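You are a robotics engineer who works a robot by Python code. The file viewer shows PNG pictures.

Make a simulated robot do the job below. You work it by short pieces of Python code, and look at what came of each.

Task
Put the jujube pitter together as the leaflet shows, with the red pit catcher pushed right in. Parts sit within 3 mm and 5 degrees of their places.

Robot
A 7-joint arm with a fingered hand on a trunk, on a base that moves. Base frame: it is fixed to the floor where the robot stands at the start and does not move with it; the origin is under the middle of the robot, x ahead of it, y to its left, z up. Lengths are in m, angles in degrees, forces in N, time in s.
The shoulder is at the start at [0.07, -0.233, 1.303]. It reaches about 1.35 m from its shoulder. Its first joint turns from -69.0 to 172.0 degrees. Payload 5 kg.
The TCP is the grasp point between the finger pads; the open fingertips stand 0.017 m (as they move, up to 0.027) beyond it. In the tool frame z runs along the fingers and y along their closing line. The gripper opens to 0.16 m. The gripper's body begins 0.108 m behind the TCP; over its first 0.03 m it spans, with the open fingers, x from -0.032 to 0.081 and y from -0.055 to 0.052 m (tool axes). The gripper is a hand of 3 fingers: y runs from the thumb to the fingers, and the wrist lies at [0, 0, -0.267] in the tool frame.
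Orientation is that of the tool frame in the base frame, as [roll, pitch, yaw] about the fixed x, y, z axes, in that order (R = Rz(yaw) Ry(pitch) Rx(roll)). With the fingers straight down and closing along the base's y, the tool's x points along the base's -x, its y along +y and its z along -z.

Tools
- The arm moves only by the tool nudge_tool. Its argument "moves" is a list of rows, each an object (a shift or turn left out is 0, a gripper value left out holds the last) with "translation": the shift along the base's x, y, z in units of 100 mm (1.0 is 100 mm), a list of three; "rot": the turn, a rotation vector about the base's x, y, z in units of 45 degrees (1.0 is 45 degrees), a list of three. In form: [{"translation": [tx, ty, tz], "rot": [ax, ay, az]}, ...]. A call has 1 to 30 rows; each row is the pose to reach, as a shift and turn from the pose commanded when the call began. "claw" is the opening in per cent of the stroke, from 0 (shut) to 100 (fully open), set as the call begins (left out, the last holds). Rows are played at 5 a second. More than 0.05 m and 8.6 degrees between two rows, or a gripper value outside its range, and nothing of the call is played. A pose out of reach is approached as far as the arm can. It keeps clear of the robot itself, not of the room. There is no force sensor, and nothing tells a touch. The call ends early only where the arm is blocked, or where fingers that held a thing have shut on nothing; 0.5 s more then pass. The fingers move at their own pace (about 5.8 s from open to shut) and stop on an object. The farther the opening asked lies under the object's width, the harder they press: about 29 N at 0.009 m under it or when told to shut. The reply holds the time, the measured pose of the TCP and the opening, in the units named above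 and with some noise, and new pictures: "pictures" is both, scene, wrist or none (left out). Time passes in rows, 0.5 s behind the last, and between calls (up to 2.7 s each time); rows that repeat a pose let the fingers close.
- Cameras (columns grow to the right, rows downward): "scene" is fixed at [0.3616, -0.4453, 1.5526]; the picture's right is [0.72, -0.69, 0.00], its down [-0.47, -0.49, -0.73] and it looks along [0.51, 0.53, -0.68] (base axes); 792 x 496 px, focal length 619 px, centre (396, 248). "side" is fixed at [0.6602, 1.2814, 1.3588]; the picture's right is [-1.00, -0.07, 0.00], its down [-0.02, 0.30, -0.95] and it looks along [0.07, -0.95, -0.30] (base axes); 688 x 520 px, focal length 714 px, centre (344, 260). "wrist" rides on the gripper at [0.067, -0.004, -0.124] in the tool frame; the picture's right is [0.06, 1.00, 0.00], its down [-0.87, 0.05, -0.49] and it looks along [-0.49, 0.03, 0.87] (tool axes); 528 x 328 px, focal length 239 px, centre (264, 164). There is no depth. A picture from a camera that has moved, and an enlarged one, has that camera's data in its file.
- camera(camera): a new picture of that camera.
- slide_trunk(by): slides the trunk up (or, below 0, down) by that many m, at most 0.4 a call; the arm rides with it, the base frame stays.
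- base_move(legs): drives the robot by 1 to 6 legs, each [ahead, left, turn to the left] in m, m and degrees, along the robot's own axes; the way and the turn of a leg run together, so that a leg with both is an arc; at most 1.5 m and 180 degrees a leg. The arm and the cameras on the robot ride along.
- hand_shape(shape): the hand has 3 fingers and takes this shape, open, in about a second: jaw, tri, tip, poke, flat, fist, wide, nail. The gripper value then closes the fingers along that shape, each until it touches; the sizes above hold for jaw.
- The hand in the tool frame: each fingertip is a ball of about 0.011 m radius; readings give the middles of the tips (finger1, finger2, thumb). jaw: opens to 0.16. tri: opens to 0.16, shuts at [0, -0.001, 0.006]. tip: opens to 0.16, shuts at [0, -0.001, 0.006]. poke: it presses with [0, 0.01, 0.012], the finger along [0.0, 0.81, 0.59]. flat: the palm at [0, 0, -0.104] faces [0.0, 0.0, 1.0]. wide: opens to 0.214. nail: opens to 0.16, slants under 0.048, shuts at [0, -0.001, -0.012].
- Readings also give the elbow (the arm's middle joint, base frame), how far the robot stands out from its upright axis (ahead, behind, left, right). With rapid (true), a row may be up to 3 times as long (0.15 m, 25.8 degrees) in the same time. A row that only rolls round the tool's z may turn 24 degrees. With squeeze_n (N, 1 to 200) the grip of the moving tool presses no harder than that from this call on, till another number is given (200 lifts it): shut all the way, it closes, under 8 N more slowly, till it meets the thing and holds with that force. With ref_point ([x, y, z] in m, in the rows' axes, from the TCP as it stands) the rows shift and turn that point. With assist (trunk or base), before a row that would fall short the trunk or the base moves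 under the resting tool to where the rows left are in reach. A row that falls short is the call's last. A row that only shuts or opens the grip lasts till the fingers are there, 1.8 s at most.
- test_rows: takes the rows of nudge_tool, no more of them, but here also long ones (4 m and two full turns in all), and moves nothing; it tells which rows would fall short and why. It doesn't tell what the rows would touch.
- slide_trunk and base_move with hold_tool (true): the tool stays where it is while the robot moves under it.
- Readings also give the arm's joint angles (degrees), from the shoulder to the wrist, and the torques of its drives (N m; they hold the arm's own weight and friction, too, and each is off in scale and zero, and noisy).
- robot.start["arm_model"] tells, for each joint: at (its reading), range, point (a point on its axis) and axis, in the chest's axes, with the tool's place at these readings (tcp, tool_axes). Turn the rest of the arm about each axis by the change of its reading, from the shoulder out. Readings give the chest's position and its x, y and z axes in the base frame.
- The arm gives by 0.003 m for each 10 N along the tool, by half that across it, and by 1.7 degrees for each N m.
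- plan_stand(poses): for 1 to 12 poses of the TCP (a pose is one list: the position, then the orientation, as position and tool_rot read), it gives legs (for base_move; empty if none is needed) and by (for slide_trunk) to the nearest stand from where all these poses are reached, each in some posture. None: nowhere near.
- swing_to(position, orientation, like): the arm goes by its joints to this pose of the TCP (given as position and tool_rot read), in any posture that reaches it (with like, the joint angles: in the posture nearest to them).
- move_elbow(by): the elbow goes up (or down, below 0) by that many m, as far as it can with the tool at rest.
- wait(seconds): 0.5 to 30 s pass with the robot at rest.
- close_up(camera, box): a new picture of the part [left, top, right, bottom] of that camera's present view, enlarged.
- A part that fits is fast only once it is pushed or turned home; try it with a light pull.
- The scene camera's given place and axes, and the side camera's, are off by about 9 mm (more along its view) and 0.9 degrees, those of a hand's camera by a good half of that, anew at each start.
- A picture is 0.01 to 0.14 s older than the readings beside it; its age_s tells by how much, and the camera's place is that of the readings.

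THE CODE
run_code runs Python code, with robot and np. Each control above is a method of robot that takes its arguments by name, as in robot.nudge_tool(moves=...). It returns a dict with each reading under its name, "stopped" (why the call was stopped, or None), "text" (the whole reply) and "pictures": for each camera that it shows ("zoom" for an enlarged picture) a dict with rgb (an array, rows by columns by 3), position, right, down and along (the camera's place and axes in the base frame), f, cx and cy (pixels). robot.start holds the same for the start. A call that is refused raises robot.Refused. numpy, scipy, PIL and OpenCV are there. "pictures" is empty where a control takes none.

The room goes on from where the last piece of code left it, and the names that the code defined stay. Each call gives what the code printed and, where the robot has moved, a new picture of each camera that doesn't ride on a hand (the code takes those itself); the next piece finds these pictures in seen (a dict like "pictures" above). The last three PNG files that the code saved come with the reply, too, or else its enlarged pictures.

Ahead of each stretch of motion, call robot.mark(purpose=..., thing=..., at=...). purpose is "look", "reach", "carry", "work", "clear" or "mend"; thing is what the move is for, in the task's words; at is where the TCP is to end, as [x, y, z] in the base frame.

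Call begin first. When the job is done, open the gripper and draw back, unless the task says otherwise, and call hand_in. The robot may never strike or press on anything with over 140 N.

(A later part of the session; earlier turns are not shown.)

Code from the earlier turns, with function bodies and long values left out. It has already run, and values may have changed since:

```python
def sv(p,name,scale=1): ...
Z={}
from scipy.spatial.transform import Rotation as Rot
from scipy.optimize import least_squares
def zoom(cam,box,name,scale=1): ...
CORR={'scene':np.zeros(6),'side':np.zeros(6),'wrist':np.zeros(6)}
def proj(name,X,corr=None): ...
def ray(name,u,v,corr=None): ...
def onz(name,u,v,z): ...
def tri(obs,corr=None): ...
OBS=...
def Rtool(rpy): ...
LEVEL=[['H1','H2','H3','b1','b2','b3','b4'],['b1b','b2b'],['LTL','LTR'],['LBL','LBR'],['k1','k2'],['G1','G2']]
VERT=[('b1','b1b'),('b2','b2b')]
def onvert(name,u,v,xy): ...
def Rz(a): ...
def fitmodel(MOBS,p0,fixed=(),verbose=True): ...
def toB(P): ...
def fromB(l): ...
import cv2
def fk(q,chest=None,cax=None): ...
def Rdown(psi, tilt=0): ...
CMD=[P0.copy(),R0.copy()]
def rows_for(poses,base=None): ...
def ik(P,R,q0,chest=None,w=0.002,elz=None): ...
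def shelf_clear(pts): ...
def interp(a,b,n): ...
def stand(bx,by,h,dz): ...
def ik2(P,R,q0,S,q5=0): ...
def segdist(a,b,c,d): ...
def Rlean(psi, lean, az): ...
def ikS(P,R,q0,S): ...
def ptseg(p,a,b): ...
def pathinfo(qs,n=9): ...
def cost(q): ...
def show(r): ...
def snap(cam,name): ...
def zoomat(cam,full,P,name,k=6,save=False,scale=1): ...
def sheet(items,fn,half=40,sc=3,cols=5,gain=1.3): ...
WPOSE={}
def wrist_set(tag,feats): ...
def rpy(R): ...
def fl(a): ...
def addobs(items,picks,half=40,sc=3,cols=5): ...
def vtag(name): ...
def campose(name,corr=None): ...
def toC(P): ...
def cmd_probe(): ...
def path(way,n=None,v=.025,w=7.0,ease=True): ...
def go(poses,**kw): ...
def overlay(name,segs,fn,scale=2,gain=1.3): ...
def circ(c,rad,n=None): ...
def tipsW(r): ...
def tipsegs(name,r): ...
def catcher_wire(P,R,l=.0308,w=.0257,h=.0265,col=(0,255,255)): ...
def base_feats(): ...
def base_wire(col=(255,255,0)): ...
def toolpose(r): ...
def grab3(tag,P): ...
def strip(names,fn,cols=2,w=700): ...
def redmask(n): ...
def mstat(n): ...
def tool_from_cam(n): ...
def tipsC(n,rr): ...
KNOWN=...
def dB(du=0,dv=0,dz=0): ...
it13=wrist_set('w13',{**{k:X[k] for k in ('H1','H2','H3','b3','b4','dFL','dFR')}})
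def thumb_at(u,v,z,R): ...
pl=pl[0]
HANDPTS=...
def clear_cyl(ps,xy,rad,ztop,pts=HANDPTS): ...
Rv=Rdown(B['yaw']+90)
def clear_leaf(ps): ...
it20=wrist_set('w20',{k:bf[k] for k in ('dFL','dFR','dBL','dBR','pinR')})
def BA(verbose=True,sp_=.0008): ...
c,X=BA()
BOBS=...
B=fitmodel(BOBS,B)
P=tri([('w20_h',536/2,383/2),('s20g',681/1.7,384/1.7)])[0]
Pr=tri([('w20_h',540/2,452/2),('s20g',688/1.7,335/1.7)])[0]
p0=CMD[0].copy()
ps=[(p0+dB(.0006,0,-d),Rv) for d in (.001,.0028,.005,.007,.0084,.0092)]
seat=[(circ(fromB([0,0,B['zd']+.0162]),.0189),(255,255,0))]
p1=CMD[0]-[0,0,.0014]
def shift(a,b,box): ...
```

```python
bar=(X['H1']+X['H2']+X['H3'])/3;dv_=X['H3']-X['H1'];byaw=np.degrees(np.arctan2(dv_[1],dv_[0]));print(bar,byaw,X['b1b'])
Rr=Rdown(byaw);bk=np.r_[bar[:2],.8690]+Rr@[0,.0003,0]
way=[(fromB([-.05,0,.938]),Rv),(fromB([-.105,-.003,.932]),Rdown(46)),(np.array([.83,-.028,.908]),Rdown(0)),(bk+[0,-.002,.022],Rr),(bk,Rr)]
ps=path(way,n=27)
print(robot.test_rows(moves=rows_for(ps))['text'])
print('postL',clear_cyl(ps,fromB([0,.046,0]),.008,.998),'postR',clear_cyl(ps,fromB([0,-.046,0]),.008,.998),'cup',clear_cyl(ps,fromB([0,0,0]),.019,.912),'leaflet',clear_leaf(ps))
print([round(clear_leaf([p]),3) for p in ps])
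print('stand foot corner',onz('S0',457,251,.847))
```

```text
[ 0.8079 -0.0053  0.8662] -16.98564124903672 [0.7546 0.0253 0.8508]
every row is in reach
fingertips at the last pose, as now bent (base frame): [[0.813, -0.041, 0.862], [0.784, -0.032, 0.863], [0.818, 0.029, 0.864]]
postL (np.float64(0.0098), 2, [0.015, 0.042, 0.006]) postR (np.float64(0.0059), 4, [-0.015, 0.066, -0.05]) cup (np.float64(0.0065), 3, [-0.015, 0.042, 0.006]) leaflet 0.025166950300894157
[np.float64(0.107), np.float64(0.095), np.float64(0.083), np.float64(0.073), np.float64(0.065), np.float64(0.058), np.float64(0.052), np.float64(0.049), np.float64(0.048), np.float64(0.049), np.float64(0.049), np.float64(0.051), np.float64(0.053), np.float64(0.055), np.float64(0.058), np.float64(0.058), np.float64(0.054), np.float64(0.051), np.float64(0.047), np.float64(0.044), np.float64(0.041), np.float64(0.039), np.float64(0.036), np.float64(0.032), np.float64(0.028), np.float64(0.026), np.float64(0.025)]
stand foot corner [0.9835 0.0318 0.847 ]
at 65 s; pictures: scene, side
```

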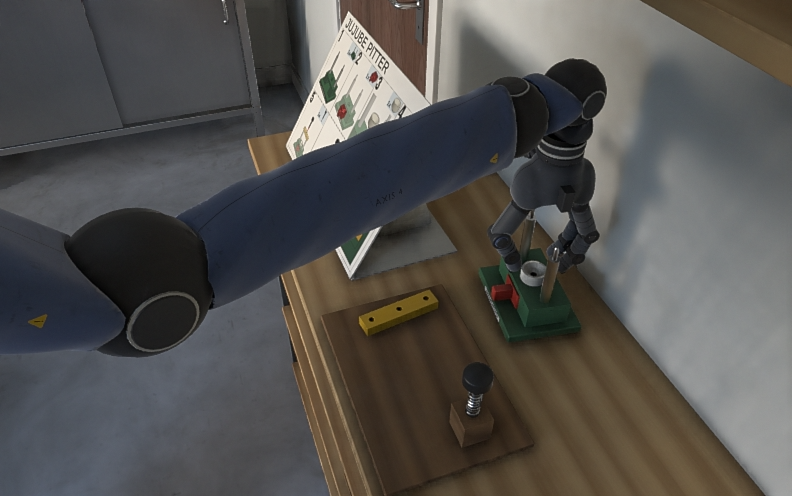

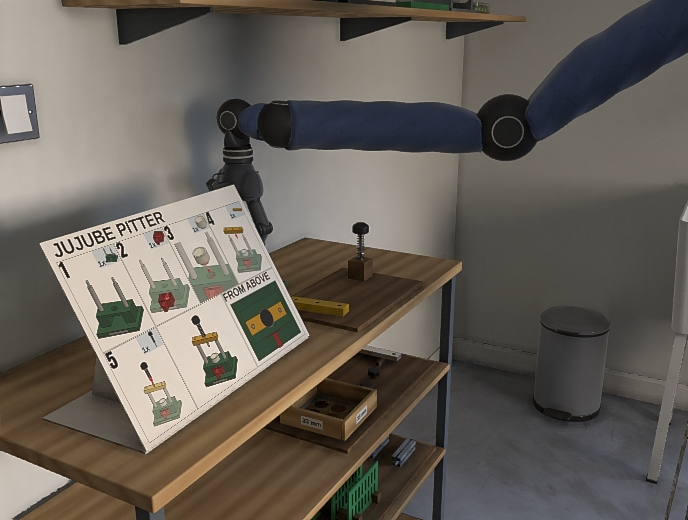

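```python
way=[(fromB([-.035,0,.940]),Rv),(fromB([-.082,0,.938]),Rv),(np.array([.855,-.04,.92]),Rdown(25)),(np.array([.822,-.018,.902]),Rdown(-4)),(bk+[0,-.001,.02],Rr),(bk,Rr)]
ps=path(way,n=27)
robot.mark(purpose='reach',thing='yellow cross bar',at=fl(bk))
r=go(ps,claw=24)
def bar_wire(P,R,col=(0,255,255),h=.0154):
    f=lambda a:P+np.array(a)@R.T
    W=[(f([[.06,.014,z],[.06,-.014,z],[-.06,-.014,z],[-.06,.014,z],[.06,.014,z]]),col) for z in (0,-h)]
    return W+[(circ(f([x,0,0]),.0046,R[:,2]),col) for x in (-.046,0,.046)]
snap('wrist','w24');overlay('w24',bar_wire(bar,Rz(byaw)),'a.png')
zoomat('scene','s6',bar,'s24g',k=6);zoomat('side','d6',bar,'d24g',k=6);strip(['s24g','d24g'],'c.png')
print(tipsW(r)-bar)
```

```text
stopped : None
t : 70.6
position : [0.808, -0.0061, 0.8684]
tool_rot : [-179.9, 0.4, -16.9]
width : 0.0395
fingertips : [[0.0149, 0.0297, 0.0062], [-0.015, 0.0296, 0.0059], [0.0004, -0.0319, 0.0059]]
joint angles : [30.0, -2.2, -26.7, 73.7, 44.4, -106.3, 72.9]
joint torques : [37.97, -5.23, 5.16, 15.24, -0.09, 0.27, 0.17]
elbow : [0.3164, -0.031, 1.0641]
robot x, y, heading : [-0.0059, 0.2543, -15.1]
chest position : [0.0043, 0.2525, 1.5338]
meas-cmd mm [ 0.2 -0.5 -0.6] deg [0.21 0.35 0.09]
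[[ 0.0057 -0.0335 -0.0042]
 [-0.0229 -0.0247 -0.0037]
 [ 0.0097  0.0297 -0.0037]]
at 71 s; pictures: scene, side, a.png, c.png
```

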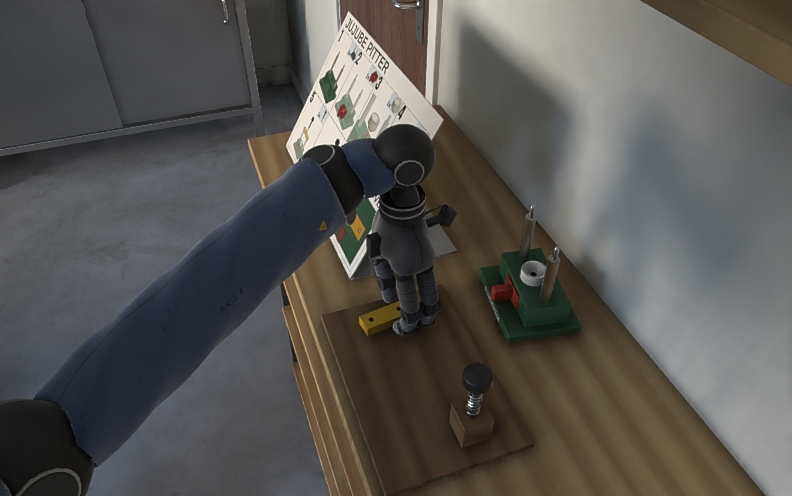

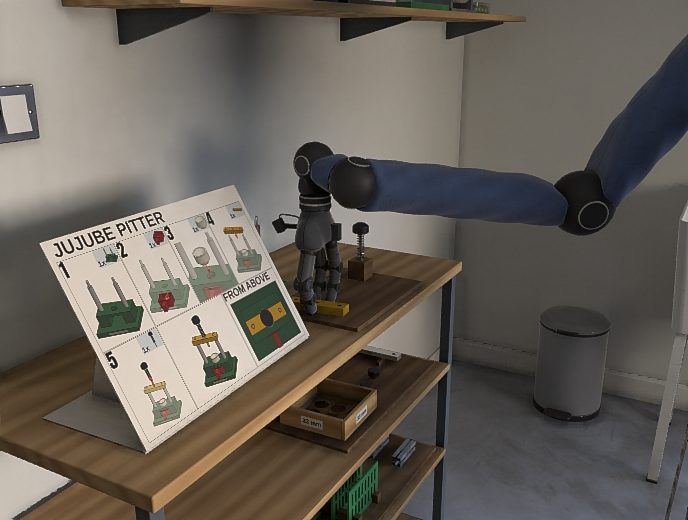

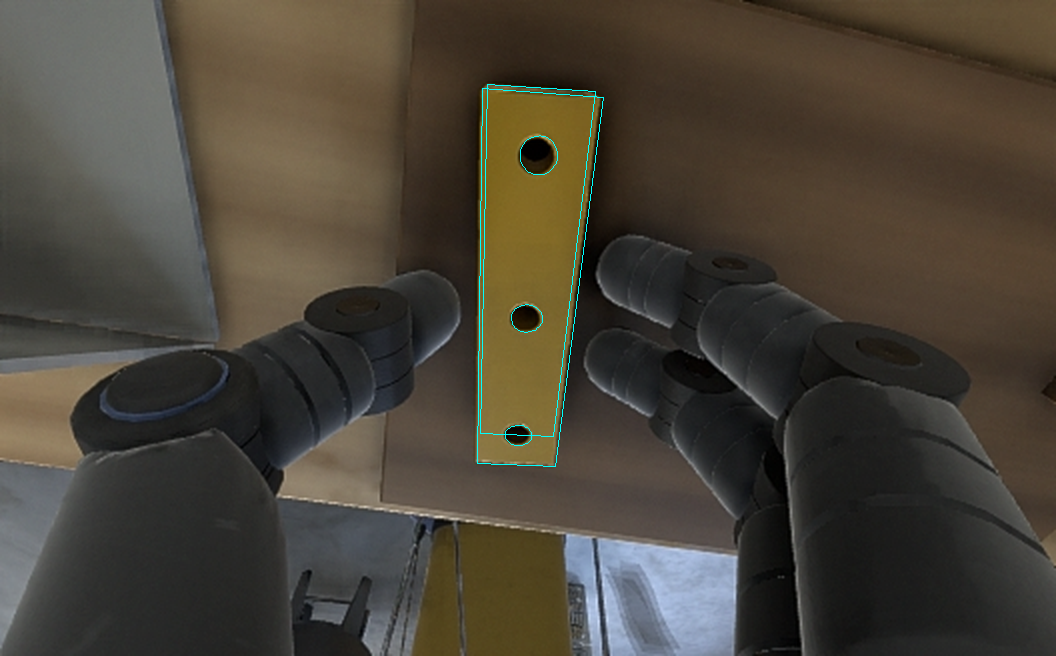

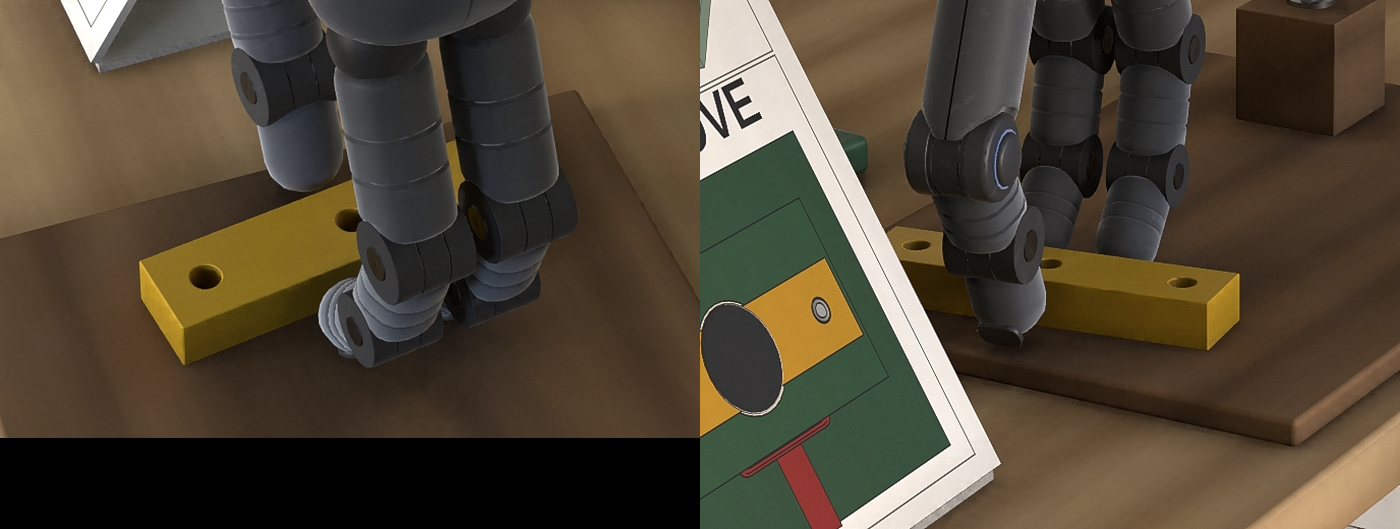

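```python
robot.mark(purpose='reach',thing='yellow cross bar',at=fl(bk))
def grabB(tag,P):
    zoom('wrist',[100,35,430,240],'w'+tag+'_g');zoomat('scene','s6',P,'s'+tag+'g',k=6);zoomat('side','d6',P,'d'+tag+'g',k=6)
r=go([(bk-[0,0,.0002],Rr)],claw=9,squeeze_n=8);grabB('25',bar)
robot.mark(purpose='carry',thing='yellow cross bar',at=fl(fromB([0,0,.995])))
r=go([(bk+[0,0,.003],Rr),(bk+[0.001,-.002,.008],Rr)]);grabB('26',bar)
strip(['w25_g','w26_g','s25g','s26g','d25g','d26g'],'a.png')
def holes(n,guess,rad):
    a=np.asarray(Z[n]['rgb']).astype(float);g=a[...,0]+a[...,1];out=[]
    from scipy.ndimage import map_coordinates,gaussian_filter1d
    for (u,v),r0 in zip(guess,rad):
        for it in range(2):
            pts=[]
            for t in np.linspace(0,2*np.pi,60,endpoint=False):
                rr=np.arange(.3*r0,1.6*r0,.1);pr=map_coordinates(g,[v-.5+rr*np.sin(t),u-.5+rr*np.cos(t)],order=1)
                bg=np.median(pr[-int(2.5*r0):]);idx=np.nonzero(pr<.8*bg)[0]
                if len(idx): pts.append((u+rr[idx[-1]]*np.cos(t),v+rr[idx[-1]]*np.sin(t)))
            (u,v),ax,_=cv2.fitEllipse(np.float32(pts))
        out.append((u,v,*ax))
    return np.array(out)
HG=[proj('w25_g',X[k]) for k in ('H3','H2','H1')]
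print(holes('w25_g',HG,[15,12,9]));print(holes('w26_g',HG,[15,12,9]))
```

```text
stopped : None
t : 71.7
position : [0.8081, -0.0062, 0.8682]
tool_rot : [-179.9, 0.4, -16.9]
width : 0.0262
fingertips : [[0.0145, 0.0227, 0.0067], [-0.0146, 0.0221, 0.0064], [0.0002, -0.0238, 0.0038]]
joint angles : [30.0, -2.1, -26.7, 73.7, 44.4, -106.3, 72.9]
joint torques : [39.77, -6.62, 3.89, 14.26, -0.21, 0.14, 0.39]
elbow : [0.3164, -0.031, 1.0641]
robot x, y, heading : [-0.0059, 0.2543, -15.1]
chest position : [0.0045, 0.2524, 1.5337]
meas-cmd mm [ 0.3 -0.6 -0.6] deg [0.21 0.35 0.09]
w25_g (328, 528, 3) 382.8 262.4 206.4
stopped : None
t : 72.6
position : [0.8104, -0.0067, 0.8773]
tool_rot : [-179.9, 0.3, -16.9]
width : 0.0257
fingertips : [[0.0145, 0.0227, 0.0067], [-0.0146, 0.0221, 0.0064], [0.0002, -0.0238, 0.0038]]
joint angles : [30.3, -1.7, -27.0, 74.3, 44.4, -107.2, 73.1]
joint torques : [38.08, -6.56, 5.52, 14.21, -0.19, -0.06, 0.08]
elbow : [0.3179, -0.0355, 1.0679]
robot x, y, heading : [-0.0059, 0.2543, -15.1]
chest position : [0.0045, 0.2523, 1.5338]
meas-cmd mm [1.6 0.9 0.3] deg [0.18 0.26 0.09]
w26_g (328, 528, 3) 382.8 262.4 206.4
[[268.8141  70.7492  29.1073  29.7729]
 [260.3574 200.5657  21.5496  24.4686]
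 [254.3944 293.4335  16.1143  21.0149]]
[[268.8011  70.848   28.8464  29.8892]
 [260.1385 200.4516  21.5242  24.5157]
 [254.0385 293.0003  15.9759  21.0475]]
at 73 s; pictures: scene, side, w25_g.png, w26_g.png, a.png
```

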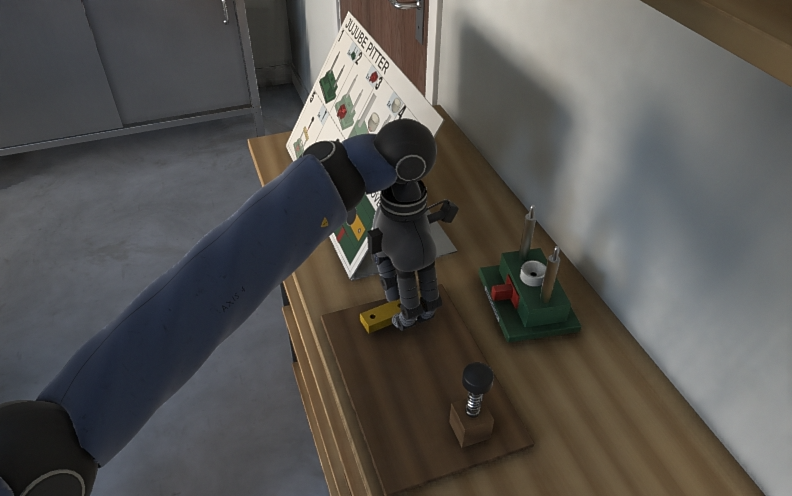

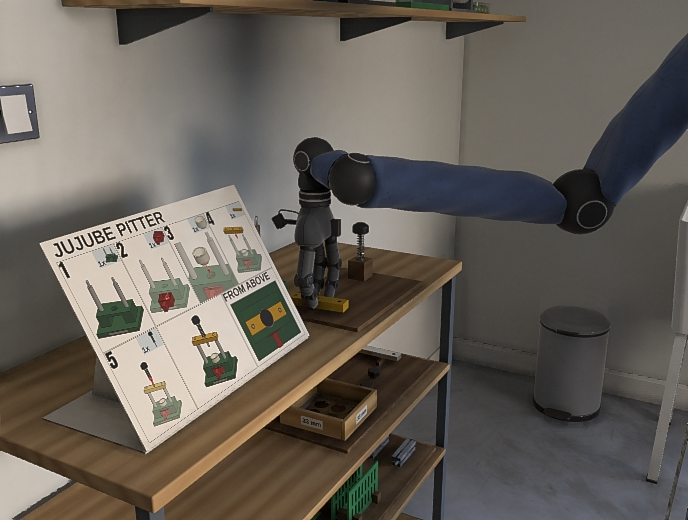

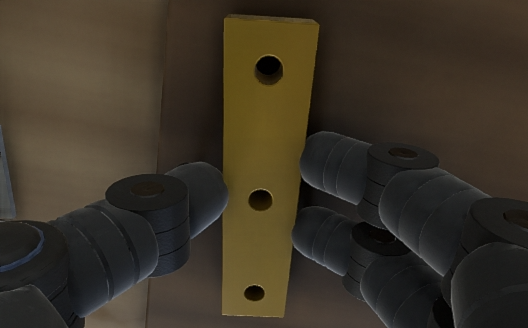

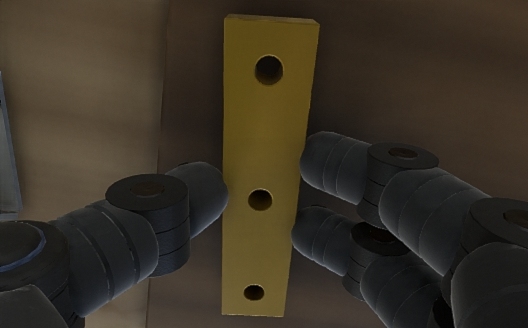

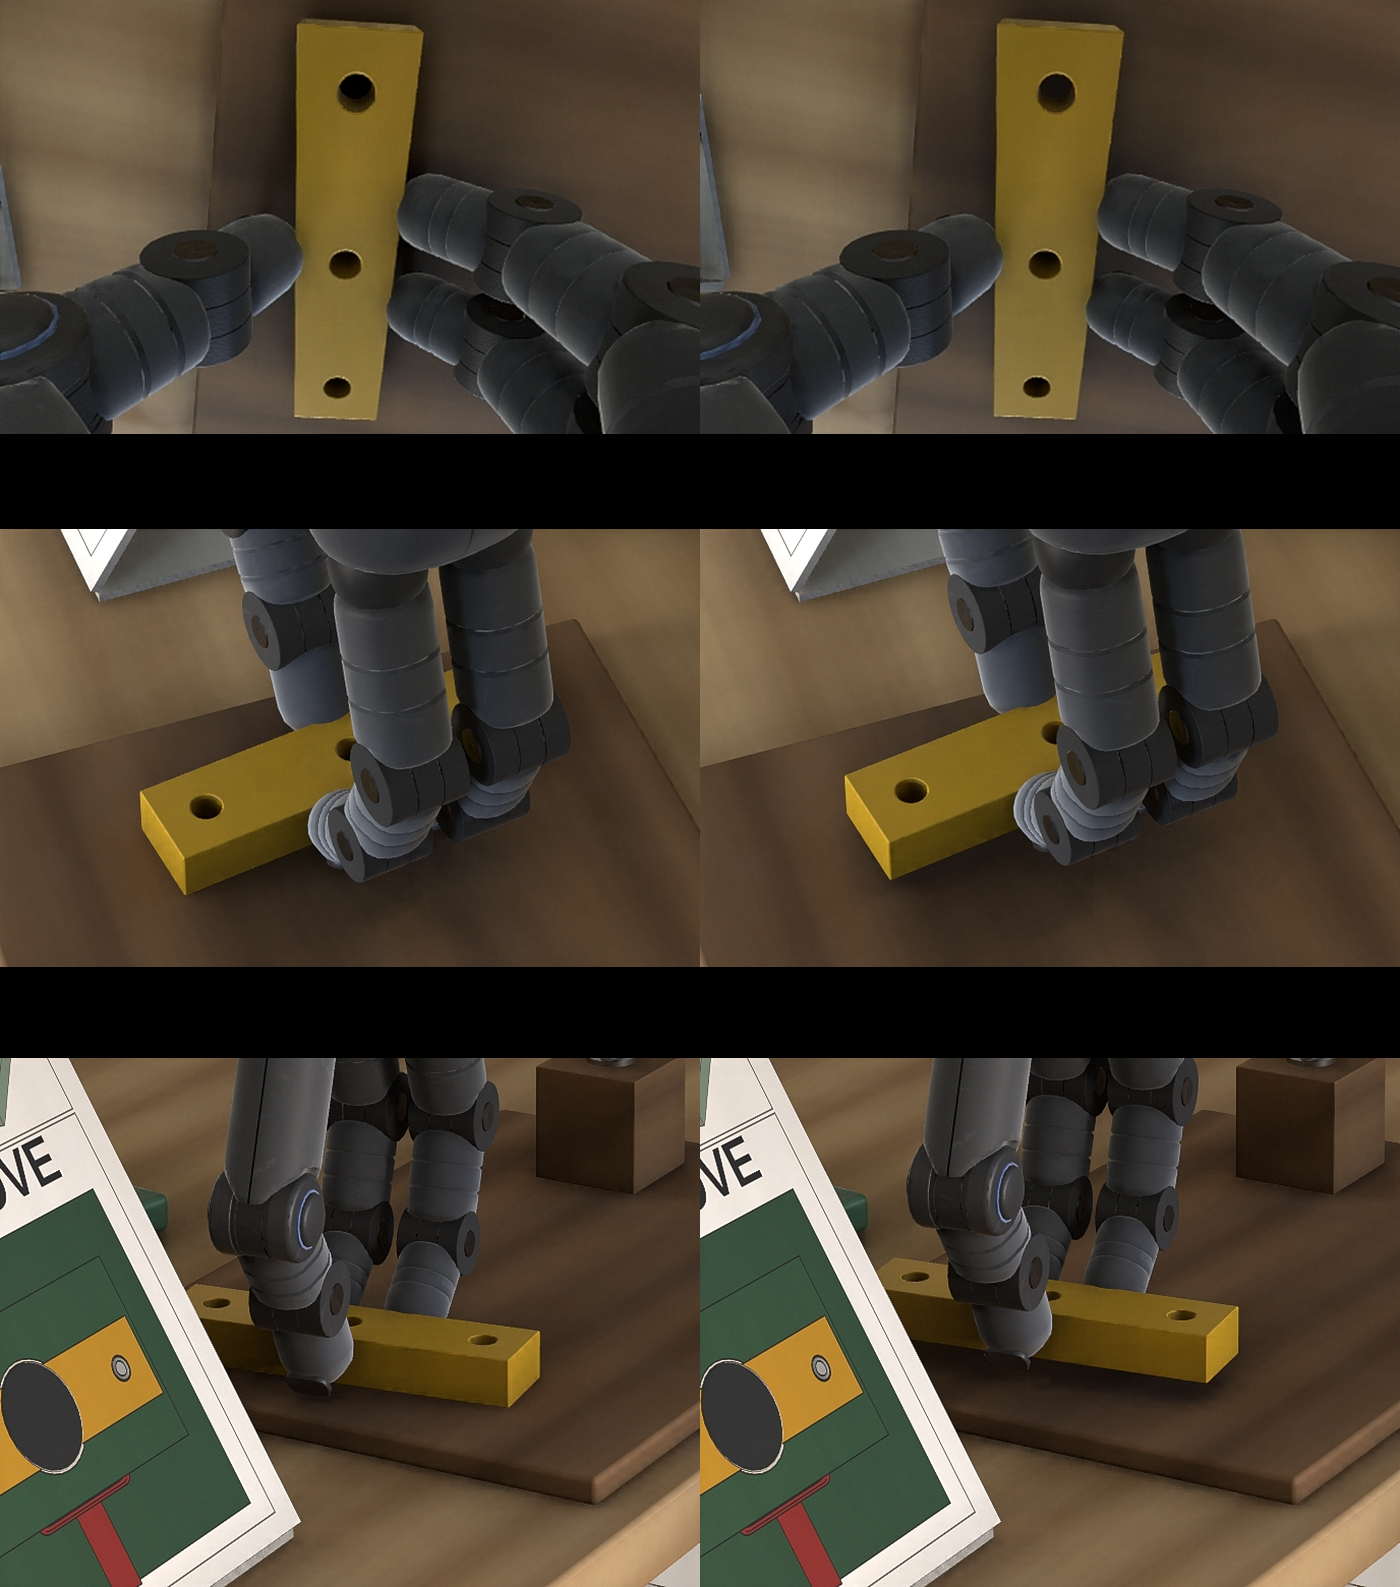

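```python
Rv=Rdown(B['yaw']+90);hov=fromB([0,0,1.0195])
way=[(np.array([.835,-.055,.895]),Rdown(8)),(fromB([-.115,-.028,.96]),Rdown(42)),(fromB([-.078,-.02,1.015]),Rdown(52)),(fromB([-.035,-.005,1.028]),Rv),(hov+[0,0,.005]+dB(-.004),Rv),(hov,Rv)]
ps=path(way,n=30)
t=robot.test_rows(moves=rows_for(ps))['text'];print(t)
BARP=HANDPTS+[([x,y,.0105],.009) for x in (-.055,-.046,.046,.055) for y in (-.008,.008)]
print('postL',clear_cyl(ps[:-3],fromB([0,.046,0]),.008,.998,BARP),'postR',clear_cyl(ps[:-3],fromB([0,-.046,0]),.008,.998,BARP),'leaflet',clear_leaf(ps))
zoom('wrist',[100,35,430,240],'w27_g');h27=holes('w27_g',HG,[15,12,9]);print(h27)
if t.startswith('every') and clear_leaf(ps)>.02 and np.abs(h27-holes('w26_g',HG,[15,12,9]))[:,:2].max()<.6:
    robot.mark(purpose='carry',thing='yellow cross bar',at=fl(fromB([0,0,.995])))
    r=go(ps)
    snap('wrist','w28');WPOSE['w28']=r;zoom('wrist',[100,35,430,240],'w28_g',2);print(holes('w28_g',HG,[15,12,9]))
    zoomat('scene','s6',fromB([0,0,1.0]),'s28g',k=6,save=True,scale=2);zoomat('side','d6',fromB([0,-.02,1.01]),'d28g',k=6,save=True,scale=1.5)
```

```text
every row is in reach
fingertips at the last pose, as now bent (base frame): [[1.005, -0.12, 1.013], [0.988, -0.145, 1.013], [0.958, -0.107, 1.015]]
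postL (np.float64(0.0113), 26, [0.046, 0.008, 0.0105]) postR (np.float64(0.0113), 26, [-0.046, 0.008, 0.0105]) leaflet 0.030185861936301017
w27_g (328, 528, 3) 382.8 262.4 206.4
[[268.82    70.8624  28.8395  29.9159]
 [260.1318 200.4605  21.5516  24.5132]
 [254.0346 293.0075  15.9714  21.0786]]
stopped : None
t : 78.8
position : [0.9786, -0.1201, 1.0193]
tool_rot : [-179.8, -0.1, 56.1]
width : 0.0257
fingertips : [[0.0145, 0.0227, 0.0067], [-0.0146, 0.0221, 0.0064], [0.0002, -0.0238, 0.0038]]
joint angles : [51.1, -5.6, -7.0, 51.7, 8.5, -102.9, 19.3]
joint torques : [53.67, -1.69, 1.55, 16.57, -0.22, 0.3, 0.49]
elbow : [0.4633, -0.0464, 1.2121]
robot x, y, heading : [-0.0059, 0.2543, -15.1]
chest position : [0.0059, 0.2515, 1.5328]
meas-cmd mm [ 0.6  0.8 -0.2] deg [ 0.19  0.11 -0.09]
w28_g (328, 528, 3) 382.8 262.4 206.4
[[268.3959  70.4728  28.449   30.3693]
 [260.0649 199.9675  21.1196  24.2465]
 [253.8745 292.5151  15.8459  20.5851]]
at 79 s; pictures: scene, side, w28_g.png, s28g.png, d28g.png
```

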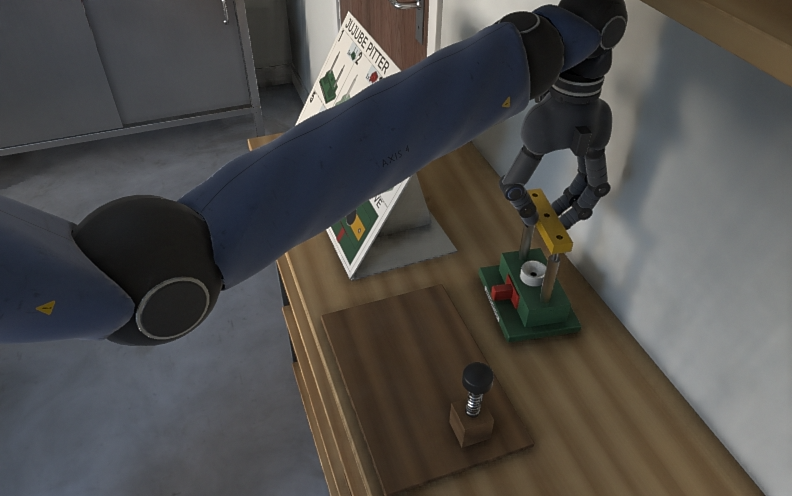

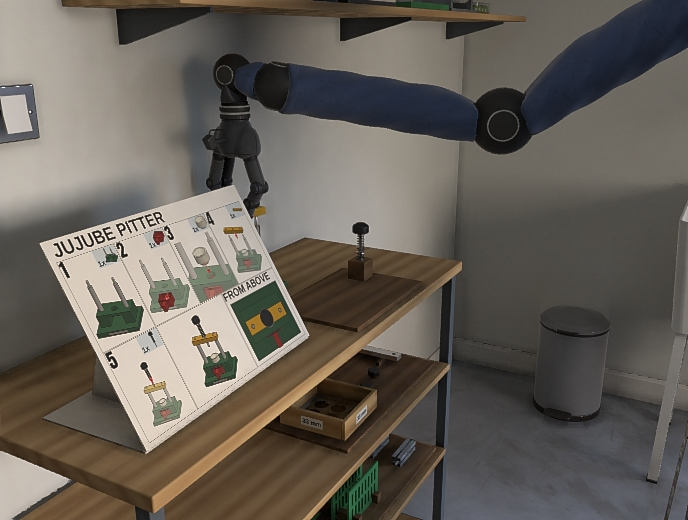

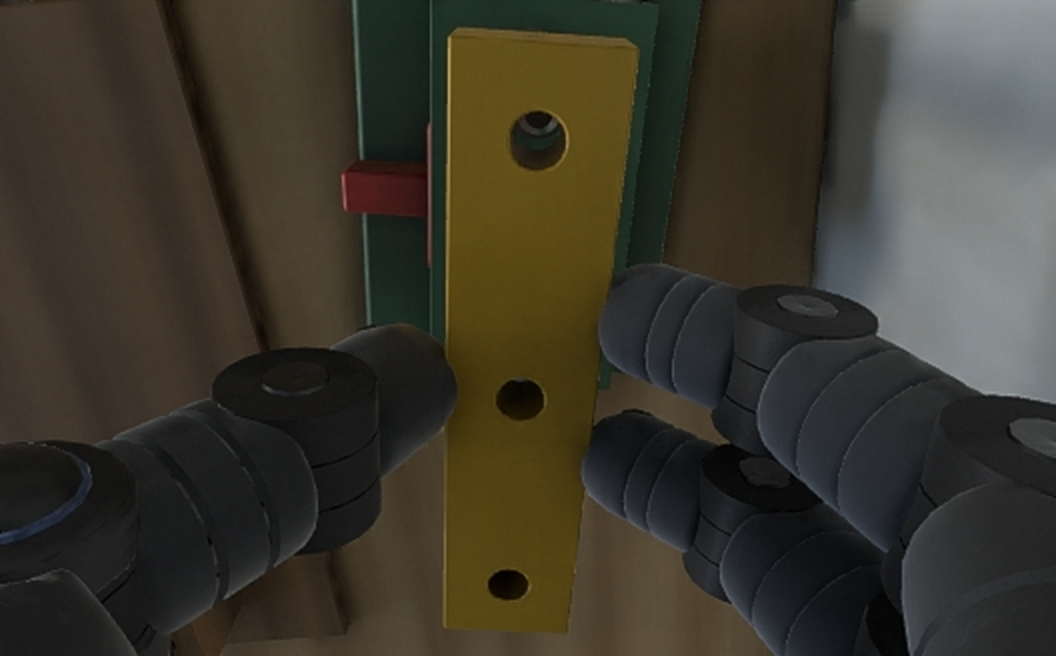

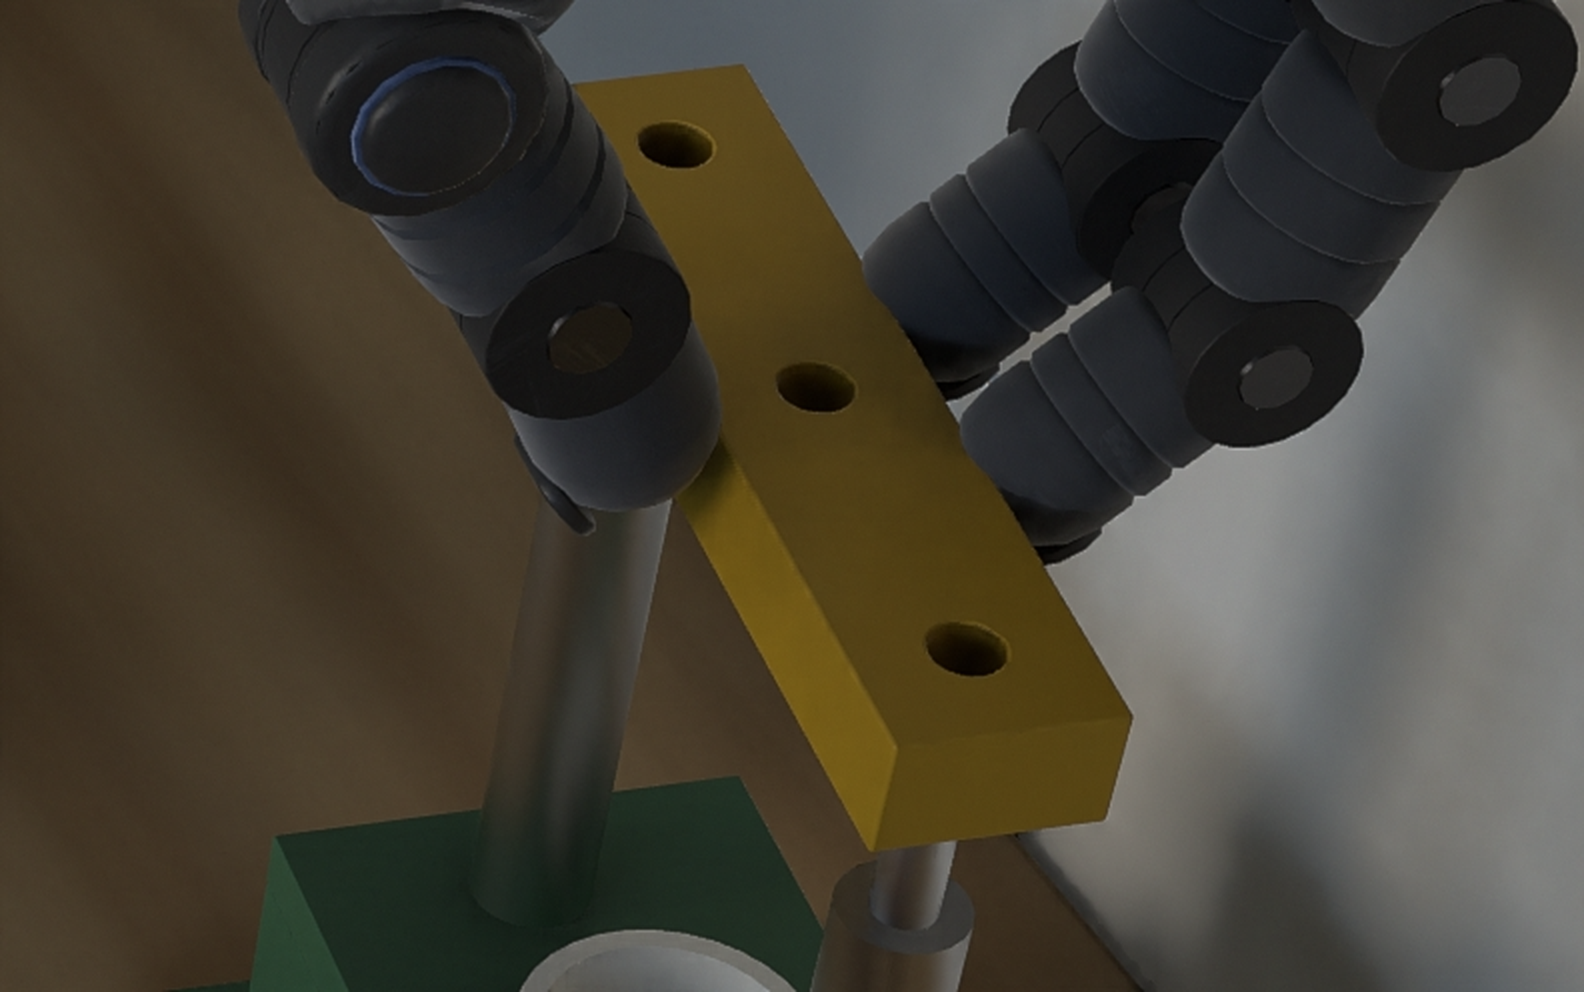

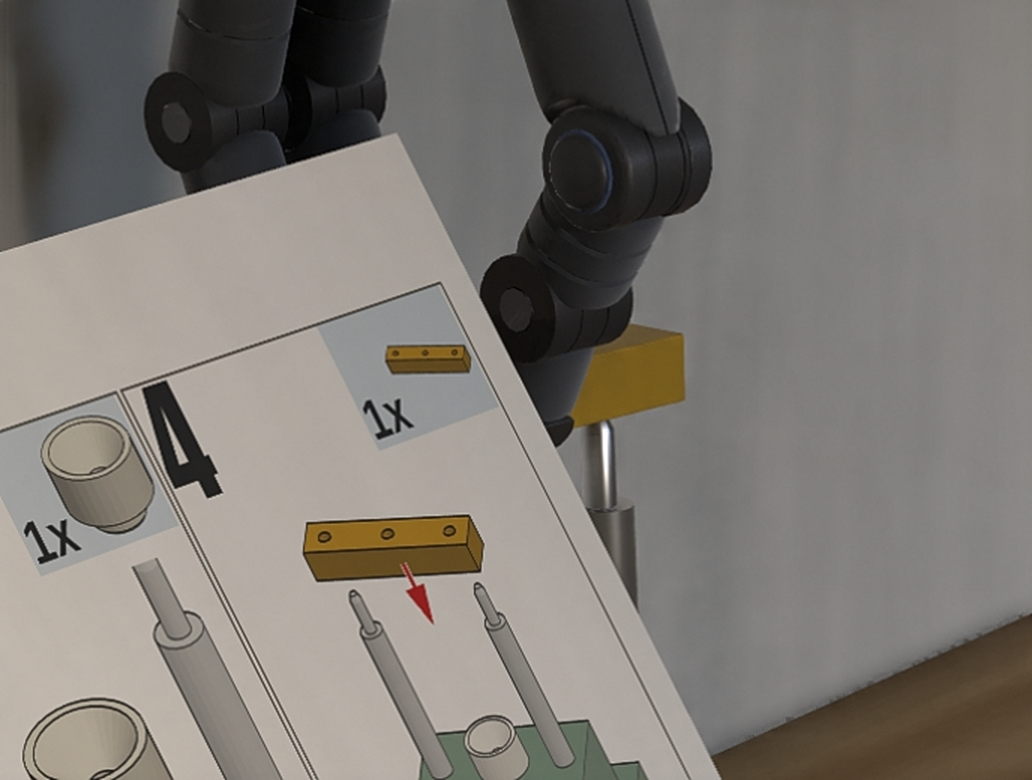

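```python
zoomat('wrist','w28',fromB([0,.046,1.005]),'w28_h',k=6,save=True,scale=2)
it28=wrist_set('w28',{k:X[k] for k in ('dFL','dBL','dFR','dBR','pinL')});sheet(it28,'sh.png')
hs=holes('s28g',[(676/2,145/2),(816/2,387/2),(967/2,648/2)],[16,16,17]);hw=holes('w28_g',HG,[15,12,9]);print(hs)
BARO=[([.046,0,0],'s28g',*hs[0,:2]),([0,0,0],'s28g',*hs[1,:2]),([-.046,0,0],'s28g',*hs[2,:2]),
([-.0598,.0139,0],'s28g',897/2,747/2),([-.0598,-.0139,0],'s28g',1133/2,715/2),([-.0598,.0139,-.0154],'s28g',873/2,852/2),([-.0598,-.0139,-.0154],'s28g',1106/2,819/2),([.0598,-.0139,0],'s28g',744/2,64/2),
([-.0598,.0139,0],'d28g',683/1.5,334/1.5),([-.0598,.0139,-.0154],'d28g',685/1.5,400/1.5)]
def fitpose(O,P0_,R0_):
    def res(x):
        R=Rot.from_rotvec(x[3:]).as_matrix()@R0_
        return np.concatenate([proj(n,P0_+x[:3]+R@np.array(l,float))-[u,v] for l,n,u,v in O])
    s=least_squares(res,np.zeros(6),x_scale=.001);print('res',np.round(s.fun,1))
    return P0_+s.x[:3],Rot.from_rotvec(s.x[3:]).as_matrix()@R0_
Rbar=Rz(B['yaw']+90)
Pb,Rbb=fitpose(BARO,fromB([0,0,1.016]),Rbar)
print(toB(Pb),np.degrees(Rz(-B['yaw'])@Rot.from_matrix(Rbb@Rbar.T).as_rotvec()),[toB(Pb+Rbb@[x,0,-.0154]) for x in (.046,-.046)])
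```

```text
[[336.9122  72.9544  22.2565  37.9494]
 [407.297  193.9076  24.129   39.8797]
 [482.6291 325.066   25.3993  42.146 ]]
res [ 0.2  0.1  0.3 -0.   1.1 -0.6 -0.6  0.1  1.   0.4 -1.2 -1.   0.6 -0.3 -0.6  0.2  0.9  1.3  0.8  0.5]
[-0.0004 -0.0013  1.0174] [ 0.669  -0.0537  0.1014] [array([-0.0005,  0.0449,  1.0026]), array([-0.0003, -0.0471,  1.0015])]
at 79 s; pictures: w28_h.png, sh.png
```

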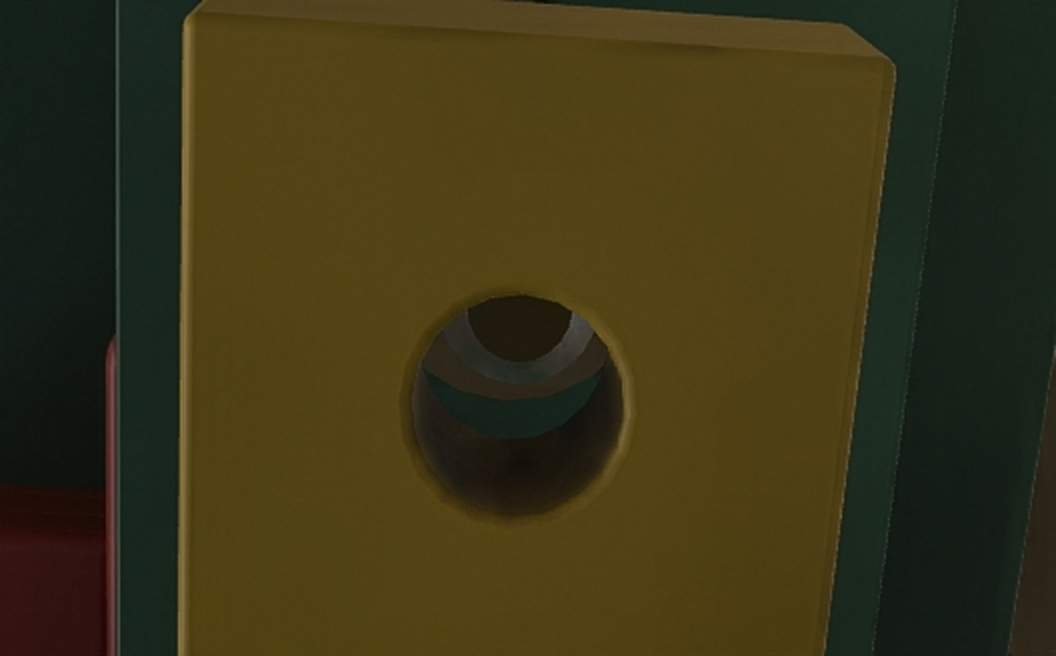

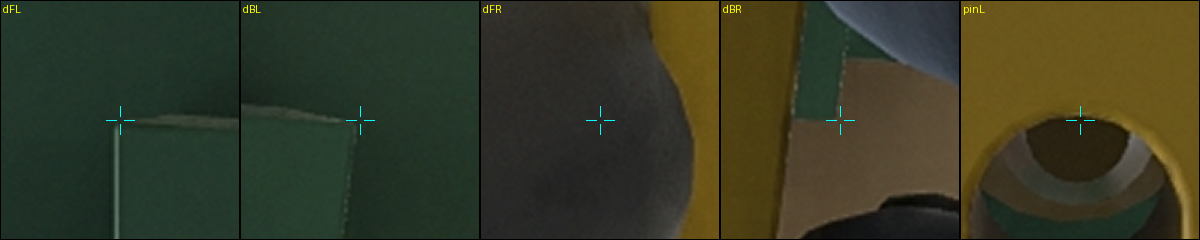

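```python
def fitview(tag,obs):
    def res(x):
        c=dict(CORR);c[tag]=x
        return np.r_[np.concatenate([(proj(n,P,c)-[u,v])/.8 for P,n,u,v in obs]),x[:3]/.001,x[3:]/np.radians(.06)]
    s=least_squares(res,np.zeros(6),x_scale=.001);CORR[tag]=s.x;print(tag,s.x[:3]*1000,np.degrees(s.x[3:]),np.round(s.fun[:-6],1))
def picks(items,pk_,half=40,sc=3,cols=5):
    W=2*half*sc;o=[]
    for x,y in pk_:
        i=int(y//W)*cols+int(x//W);lab,name,uv=items[i];o.append((X[lab],name,uv[0]+(x-W*(i%cols)-W/2)/sc,uv[1]+(y-W*(i//cols)-W/2)/sc))
    return o
fitview('w28',picks(it28,[(116,124),(357,124),(838,122)])+[(X['pinL'],'w28_h',260,311/2)])
O2=BARO+[([.046,0,0],'w28_h',519/2,407/2),([0,0,0],'w28_g',*hw[1,:2]),([-.046,0,0],'w28_g',*hw[2,:2])]
Pb,Rbb=fitpose(O2,Pb,Rbb)
print(toB(Pb),np.degrees(Rz(-B['yaw'])@Rot.from_matrix(Rbb@Rbar.T).as_rotvec()),[toB(Pb+Rbb@[x,0,-.0154]) for x in (.046,-.046)],toB(X['pinL']),toB(X['pinR']))
```

```text
w28 [ 0.0321 -0.6017 -0.0838] [-0.0546  0.0279  0.0235] [ 0.6  0.5  0.2  0.4  0.1  0.6 -0.4 -0.6]
res [-0.1  0.4  0.  -0.   0.8 -0.9 -0.9 -0.4  0.6  0.1 -1.5 -1.5  0.1 -0.5 -0.9  0.7 -0.3  2.3 -0.4  1.5  0.   0.8  1.   0.7  1.3  1.2]
[-0.0003 -0.0008  1.0171] [0.5887 0.0746 0.0961] [array([-0.0003,  0.0453,  1.0021]), array([-0.0002, -0.0467,  1.0012])] [-0.      0.046   0.9978] [ 0.0001 -0.0461  0.9978]
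at 79 s; pictures: none, as the robot has not moved
```

```python
p0=CMD[0].copy();Rv2=Rot.from_rotvec(np.radians(dB(-.5,0,-.1))).as_matrix()@CMD[1]
ps=[(p0+dB(.0003,.0009,-d),Rv2) for d in (.0008,.002,.004,.006,.008,.011,.015,.019,.022,.024,.0252)]
robot.mark(purpose='carry',thing='yellow cross bar',at=fl(ps[-1][0]))
r=go(ps)
zoom('wrist',[100,35,430,240],'w29_g',2)
barseat=bar_wire(fromB([0,0,B['zsh']+.0154]),Rbar)
zoomat('scene','s6',fromB([0,0,.985]),'s29g',k=6);overlay('s29g',barseat,'a.png',1.7);zoomat('side','d6',fromB([0,-.02,1.01]),'d29g',k=6,save=True,scale=1.5)
```

```text
stopped : None
t : 81.2
position : [0.9794, -0.1194, 0.994]
tool_rot : [-179.8, 0.4, 56.1]
width : 0.026
fingertips : [[0.0145, 0.0227, 0.0067], [-0.0146, 0.0221, 0.0064], [0.0002, -0.0238, 0.0038]]
joint angles : [51.0, -5.7, -7.1, 49.0, 8.5, -100.4, 19.4]
joint torques : [51.6, -0.94, 1.77, 16.22, 0.01, 0.96, 0.14]
elbow : [0.4628, -0.0453, 1.2114]
robot x, y, heading : [-0.0059, 0.2543, -15.1]
chest position : [0.0059, 0.2527, 1.5325]
meas-cmd mm [ 0.7  1.  -0.3] deg [0.19 0.11 0.  ]
w29_g (328, 528, 3) 382.8 262.4 206.4
at 81 s; pictures: scene, side, w29_g.png, a.png, d29g.png
```

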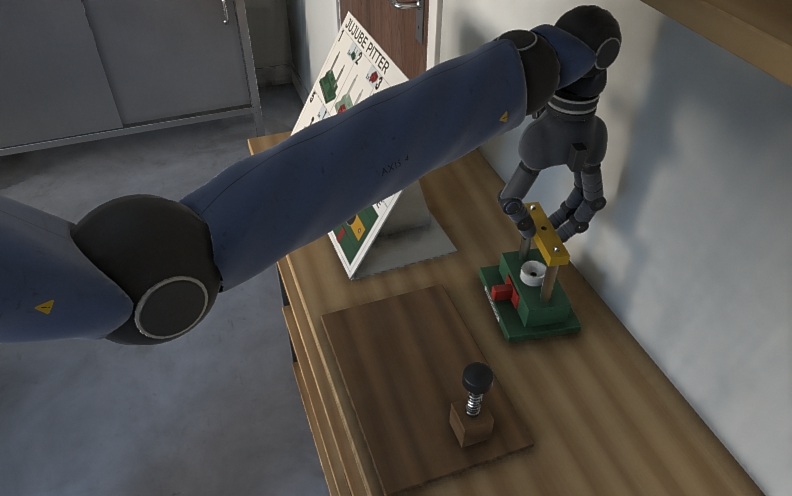

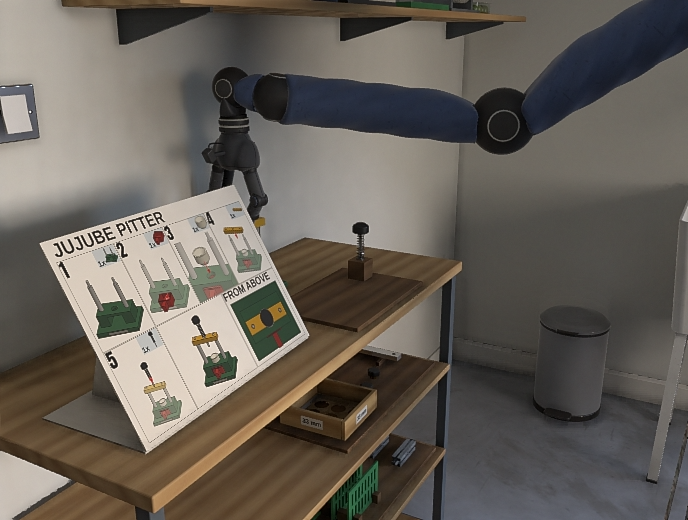

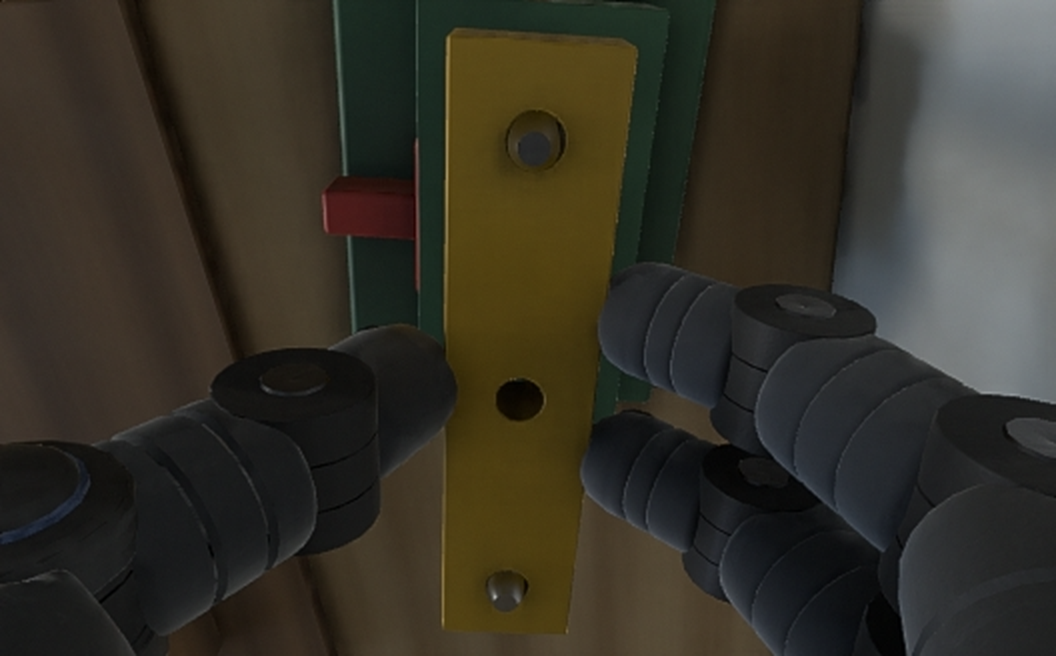

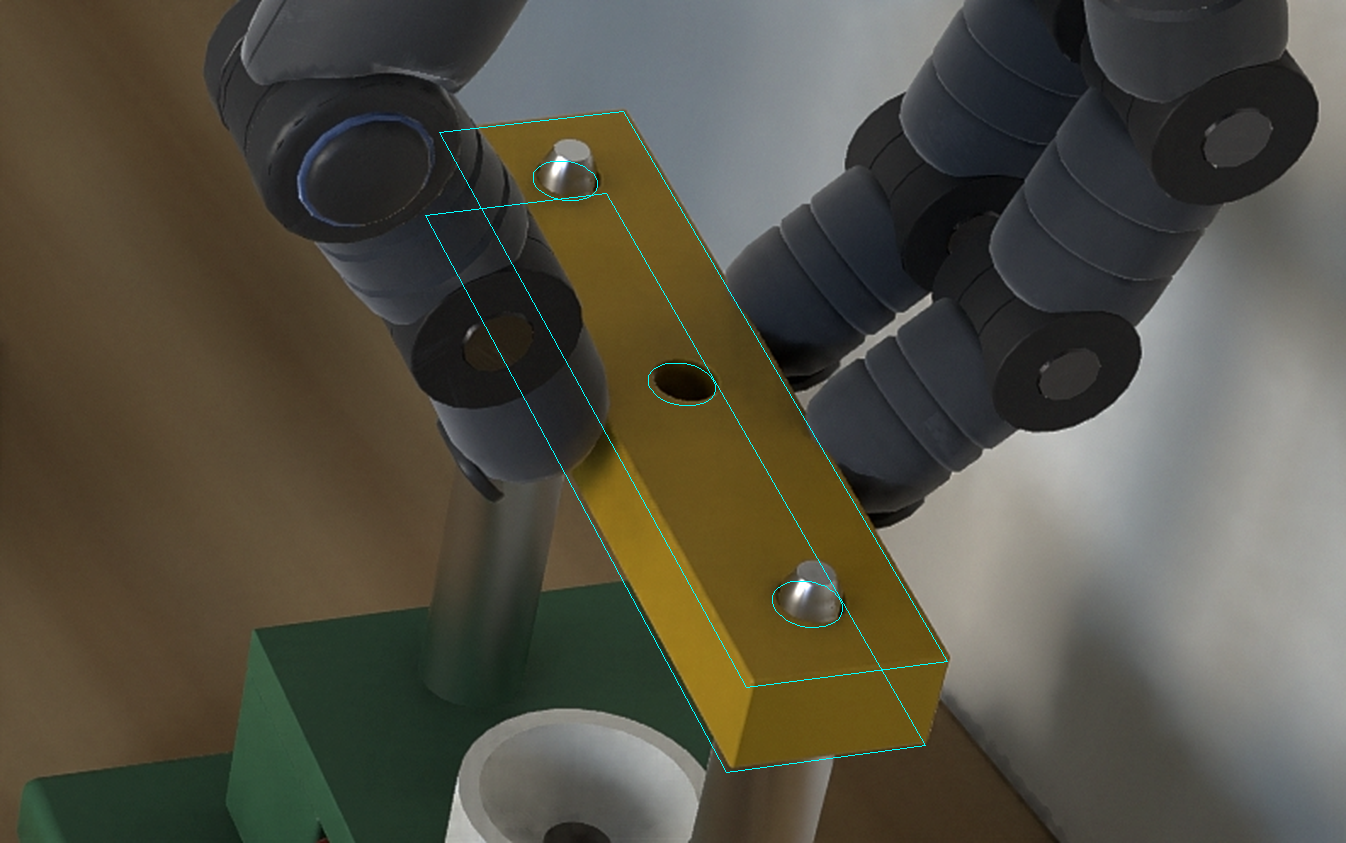

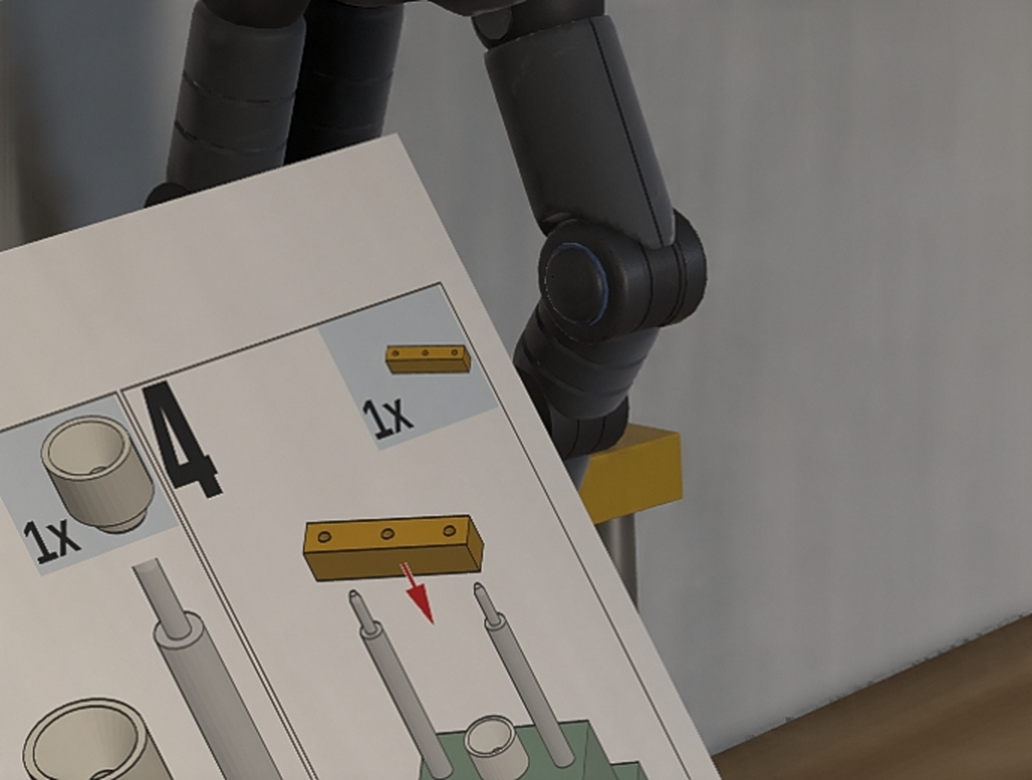

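```python
zoom('side',[170,0,310,106],'d_sh2',2)
zoomat('side','d6',pl+[0,0,.04],'d_pl2',k=6,save=True,scale=2)
zoomat('scene','s6',pl+[0,0,.04],'s_pl2',k=6,save=True,scale=2)
```

```text
d_sh2 (520, 688, 3) 3504.3 854.2 1275.5
at 81 s; pictures: d_sh2.png, d_pl2.png, s_pl2.png
```

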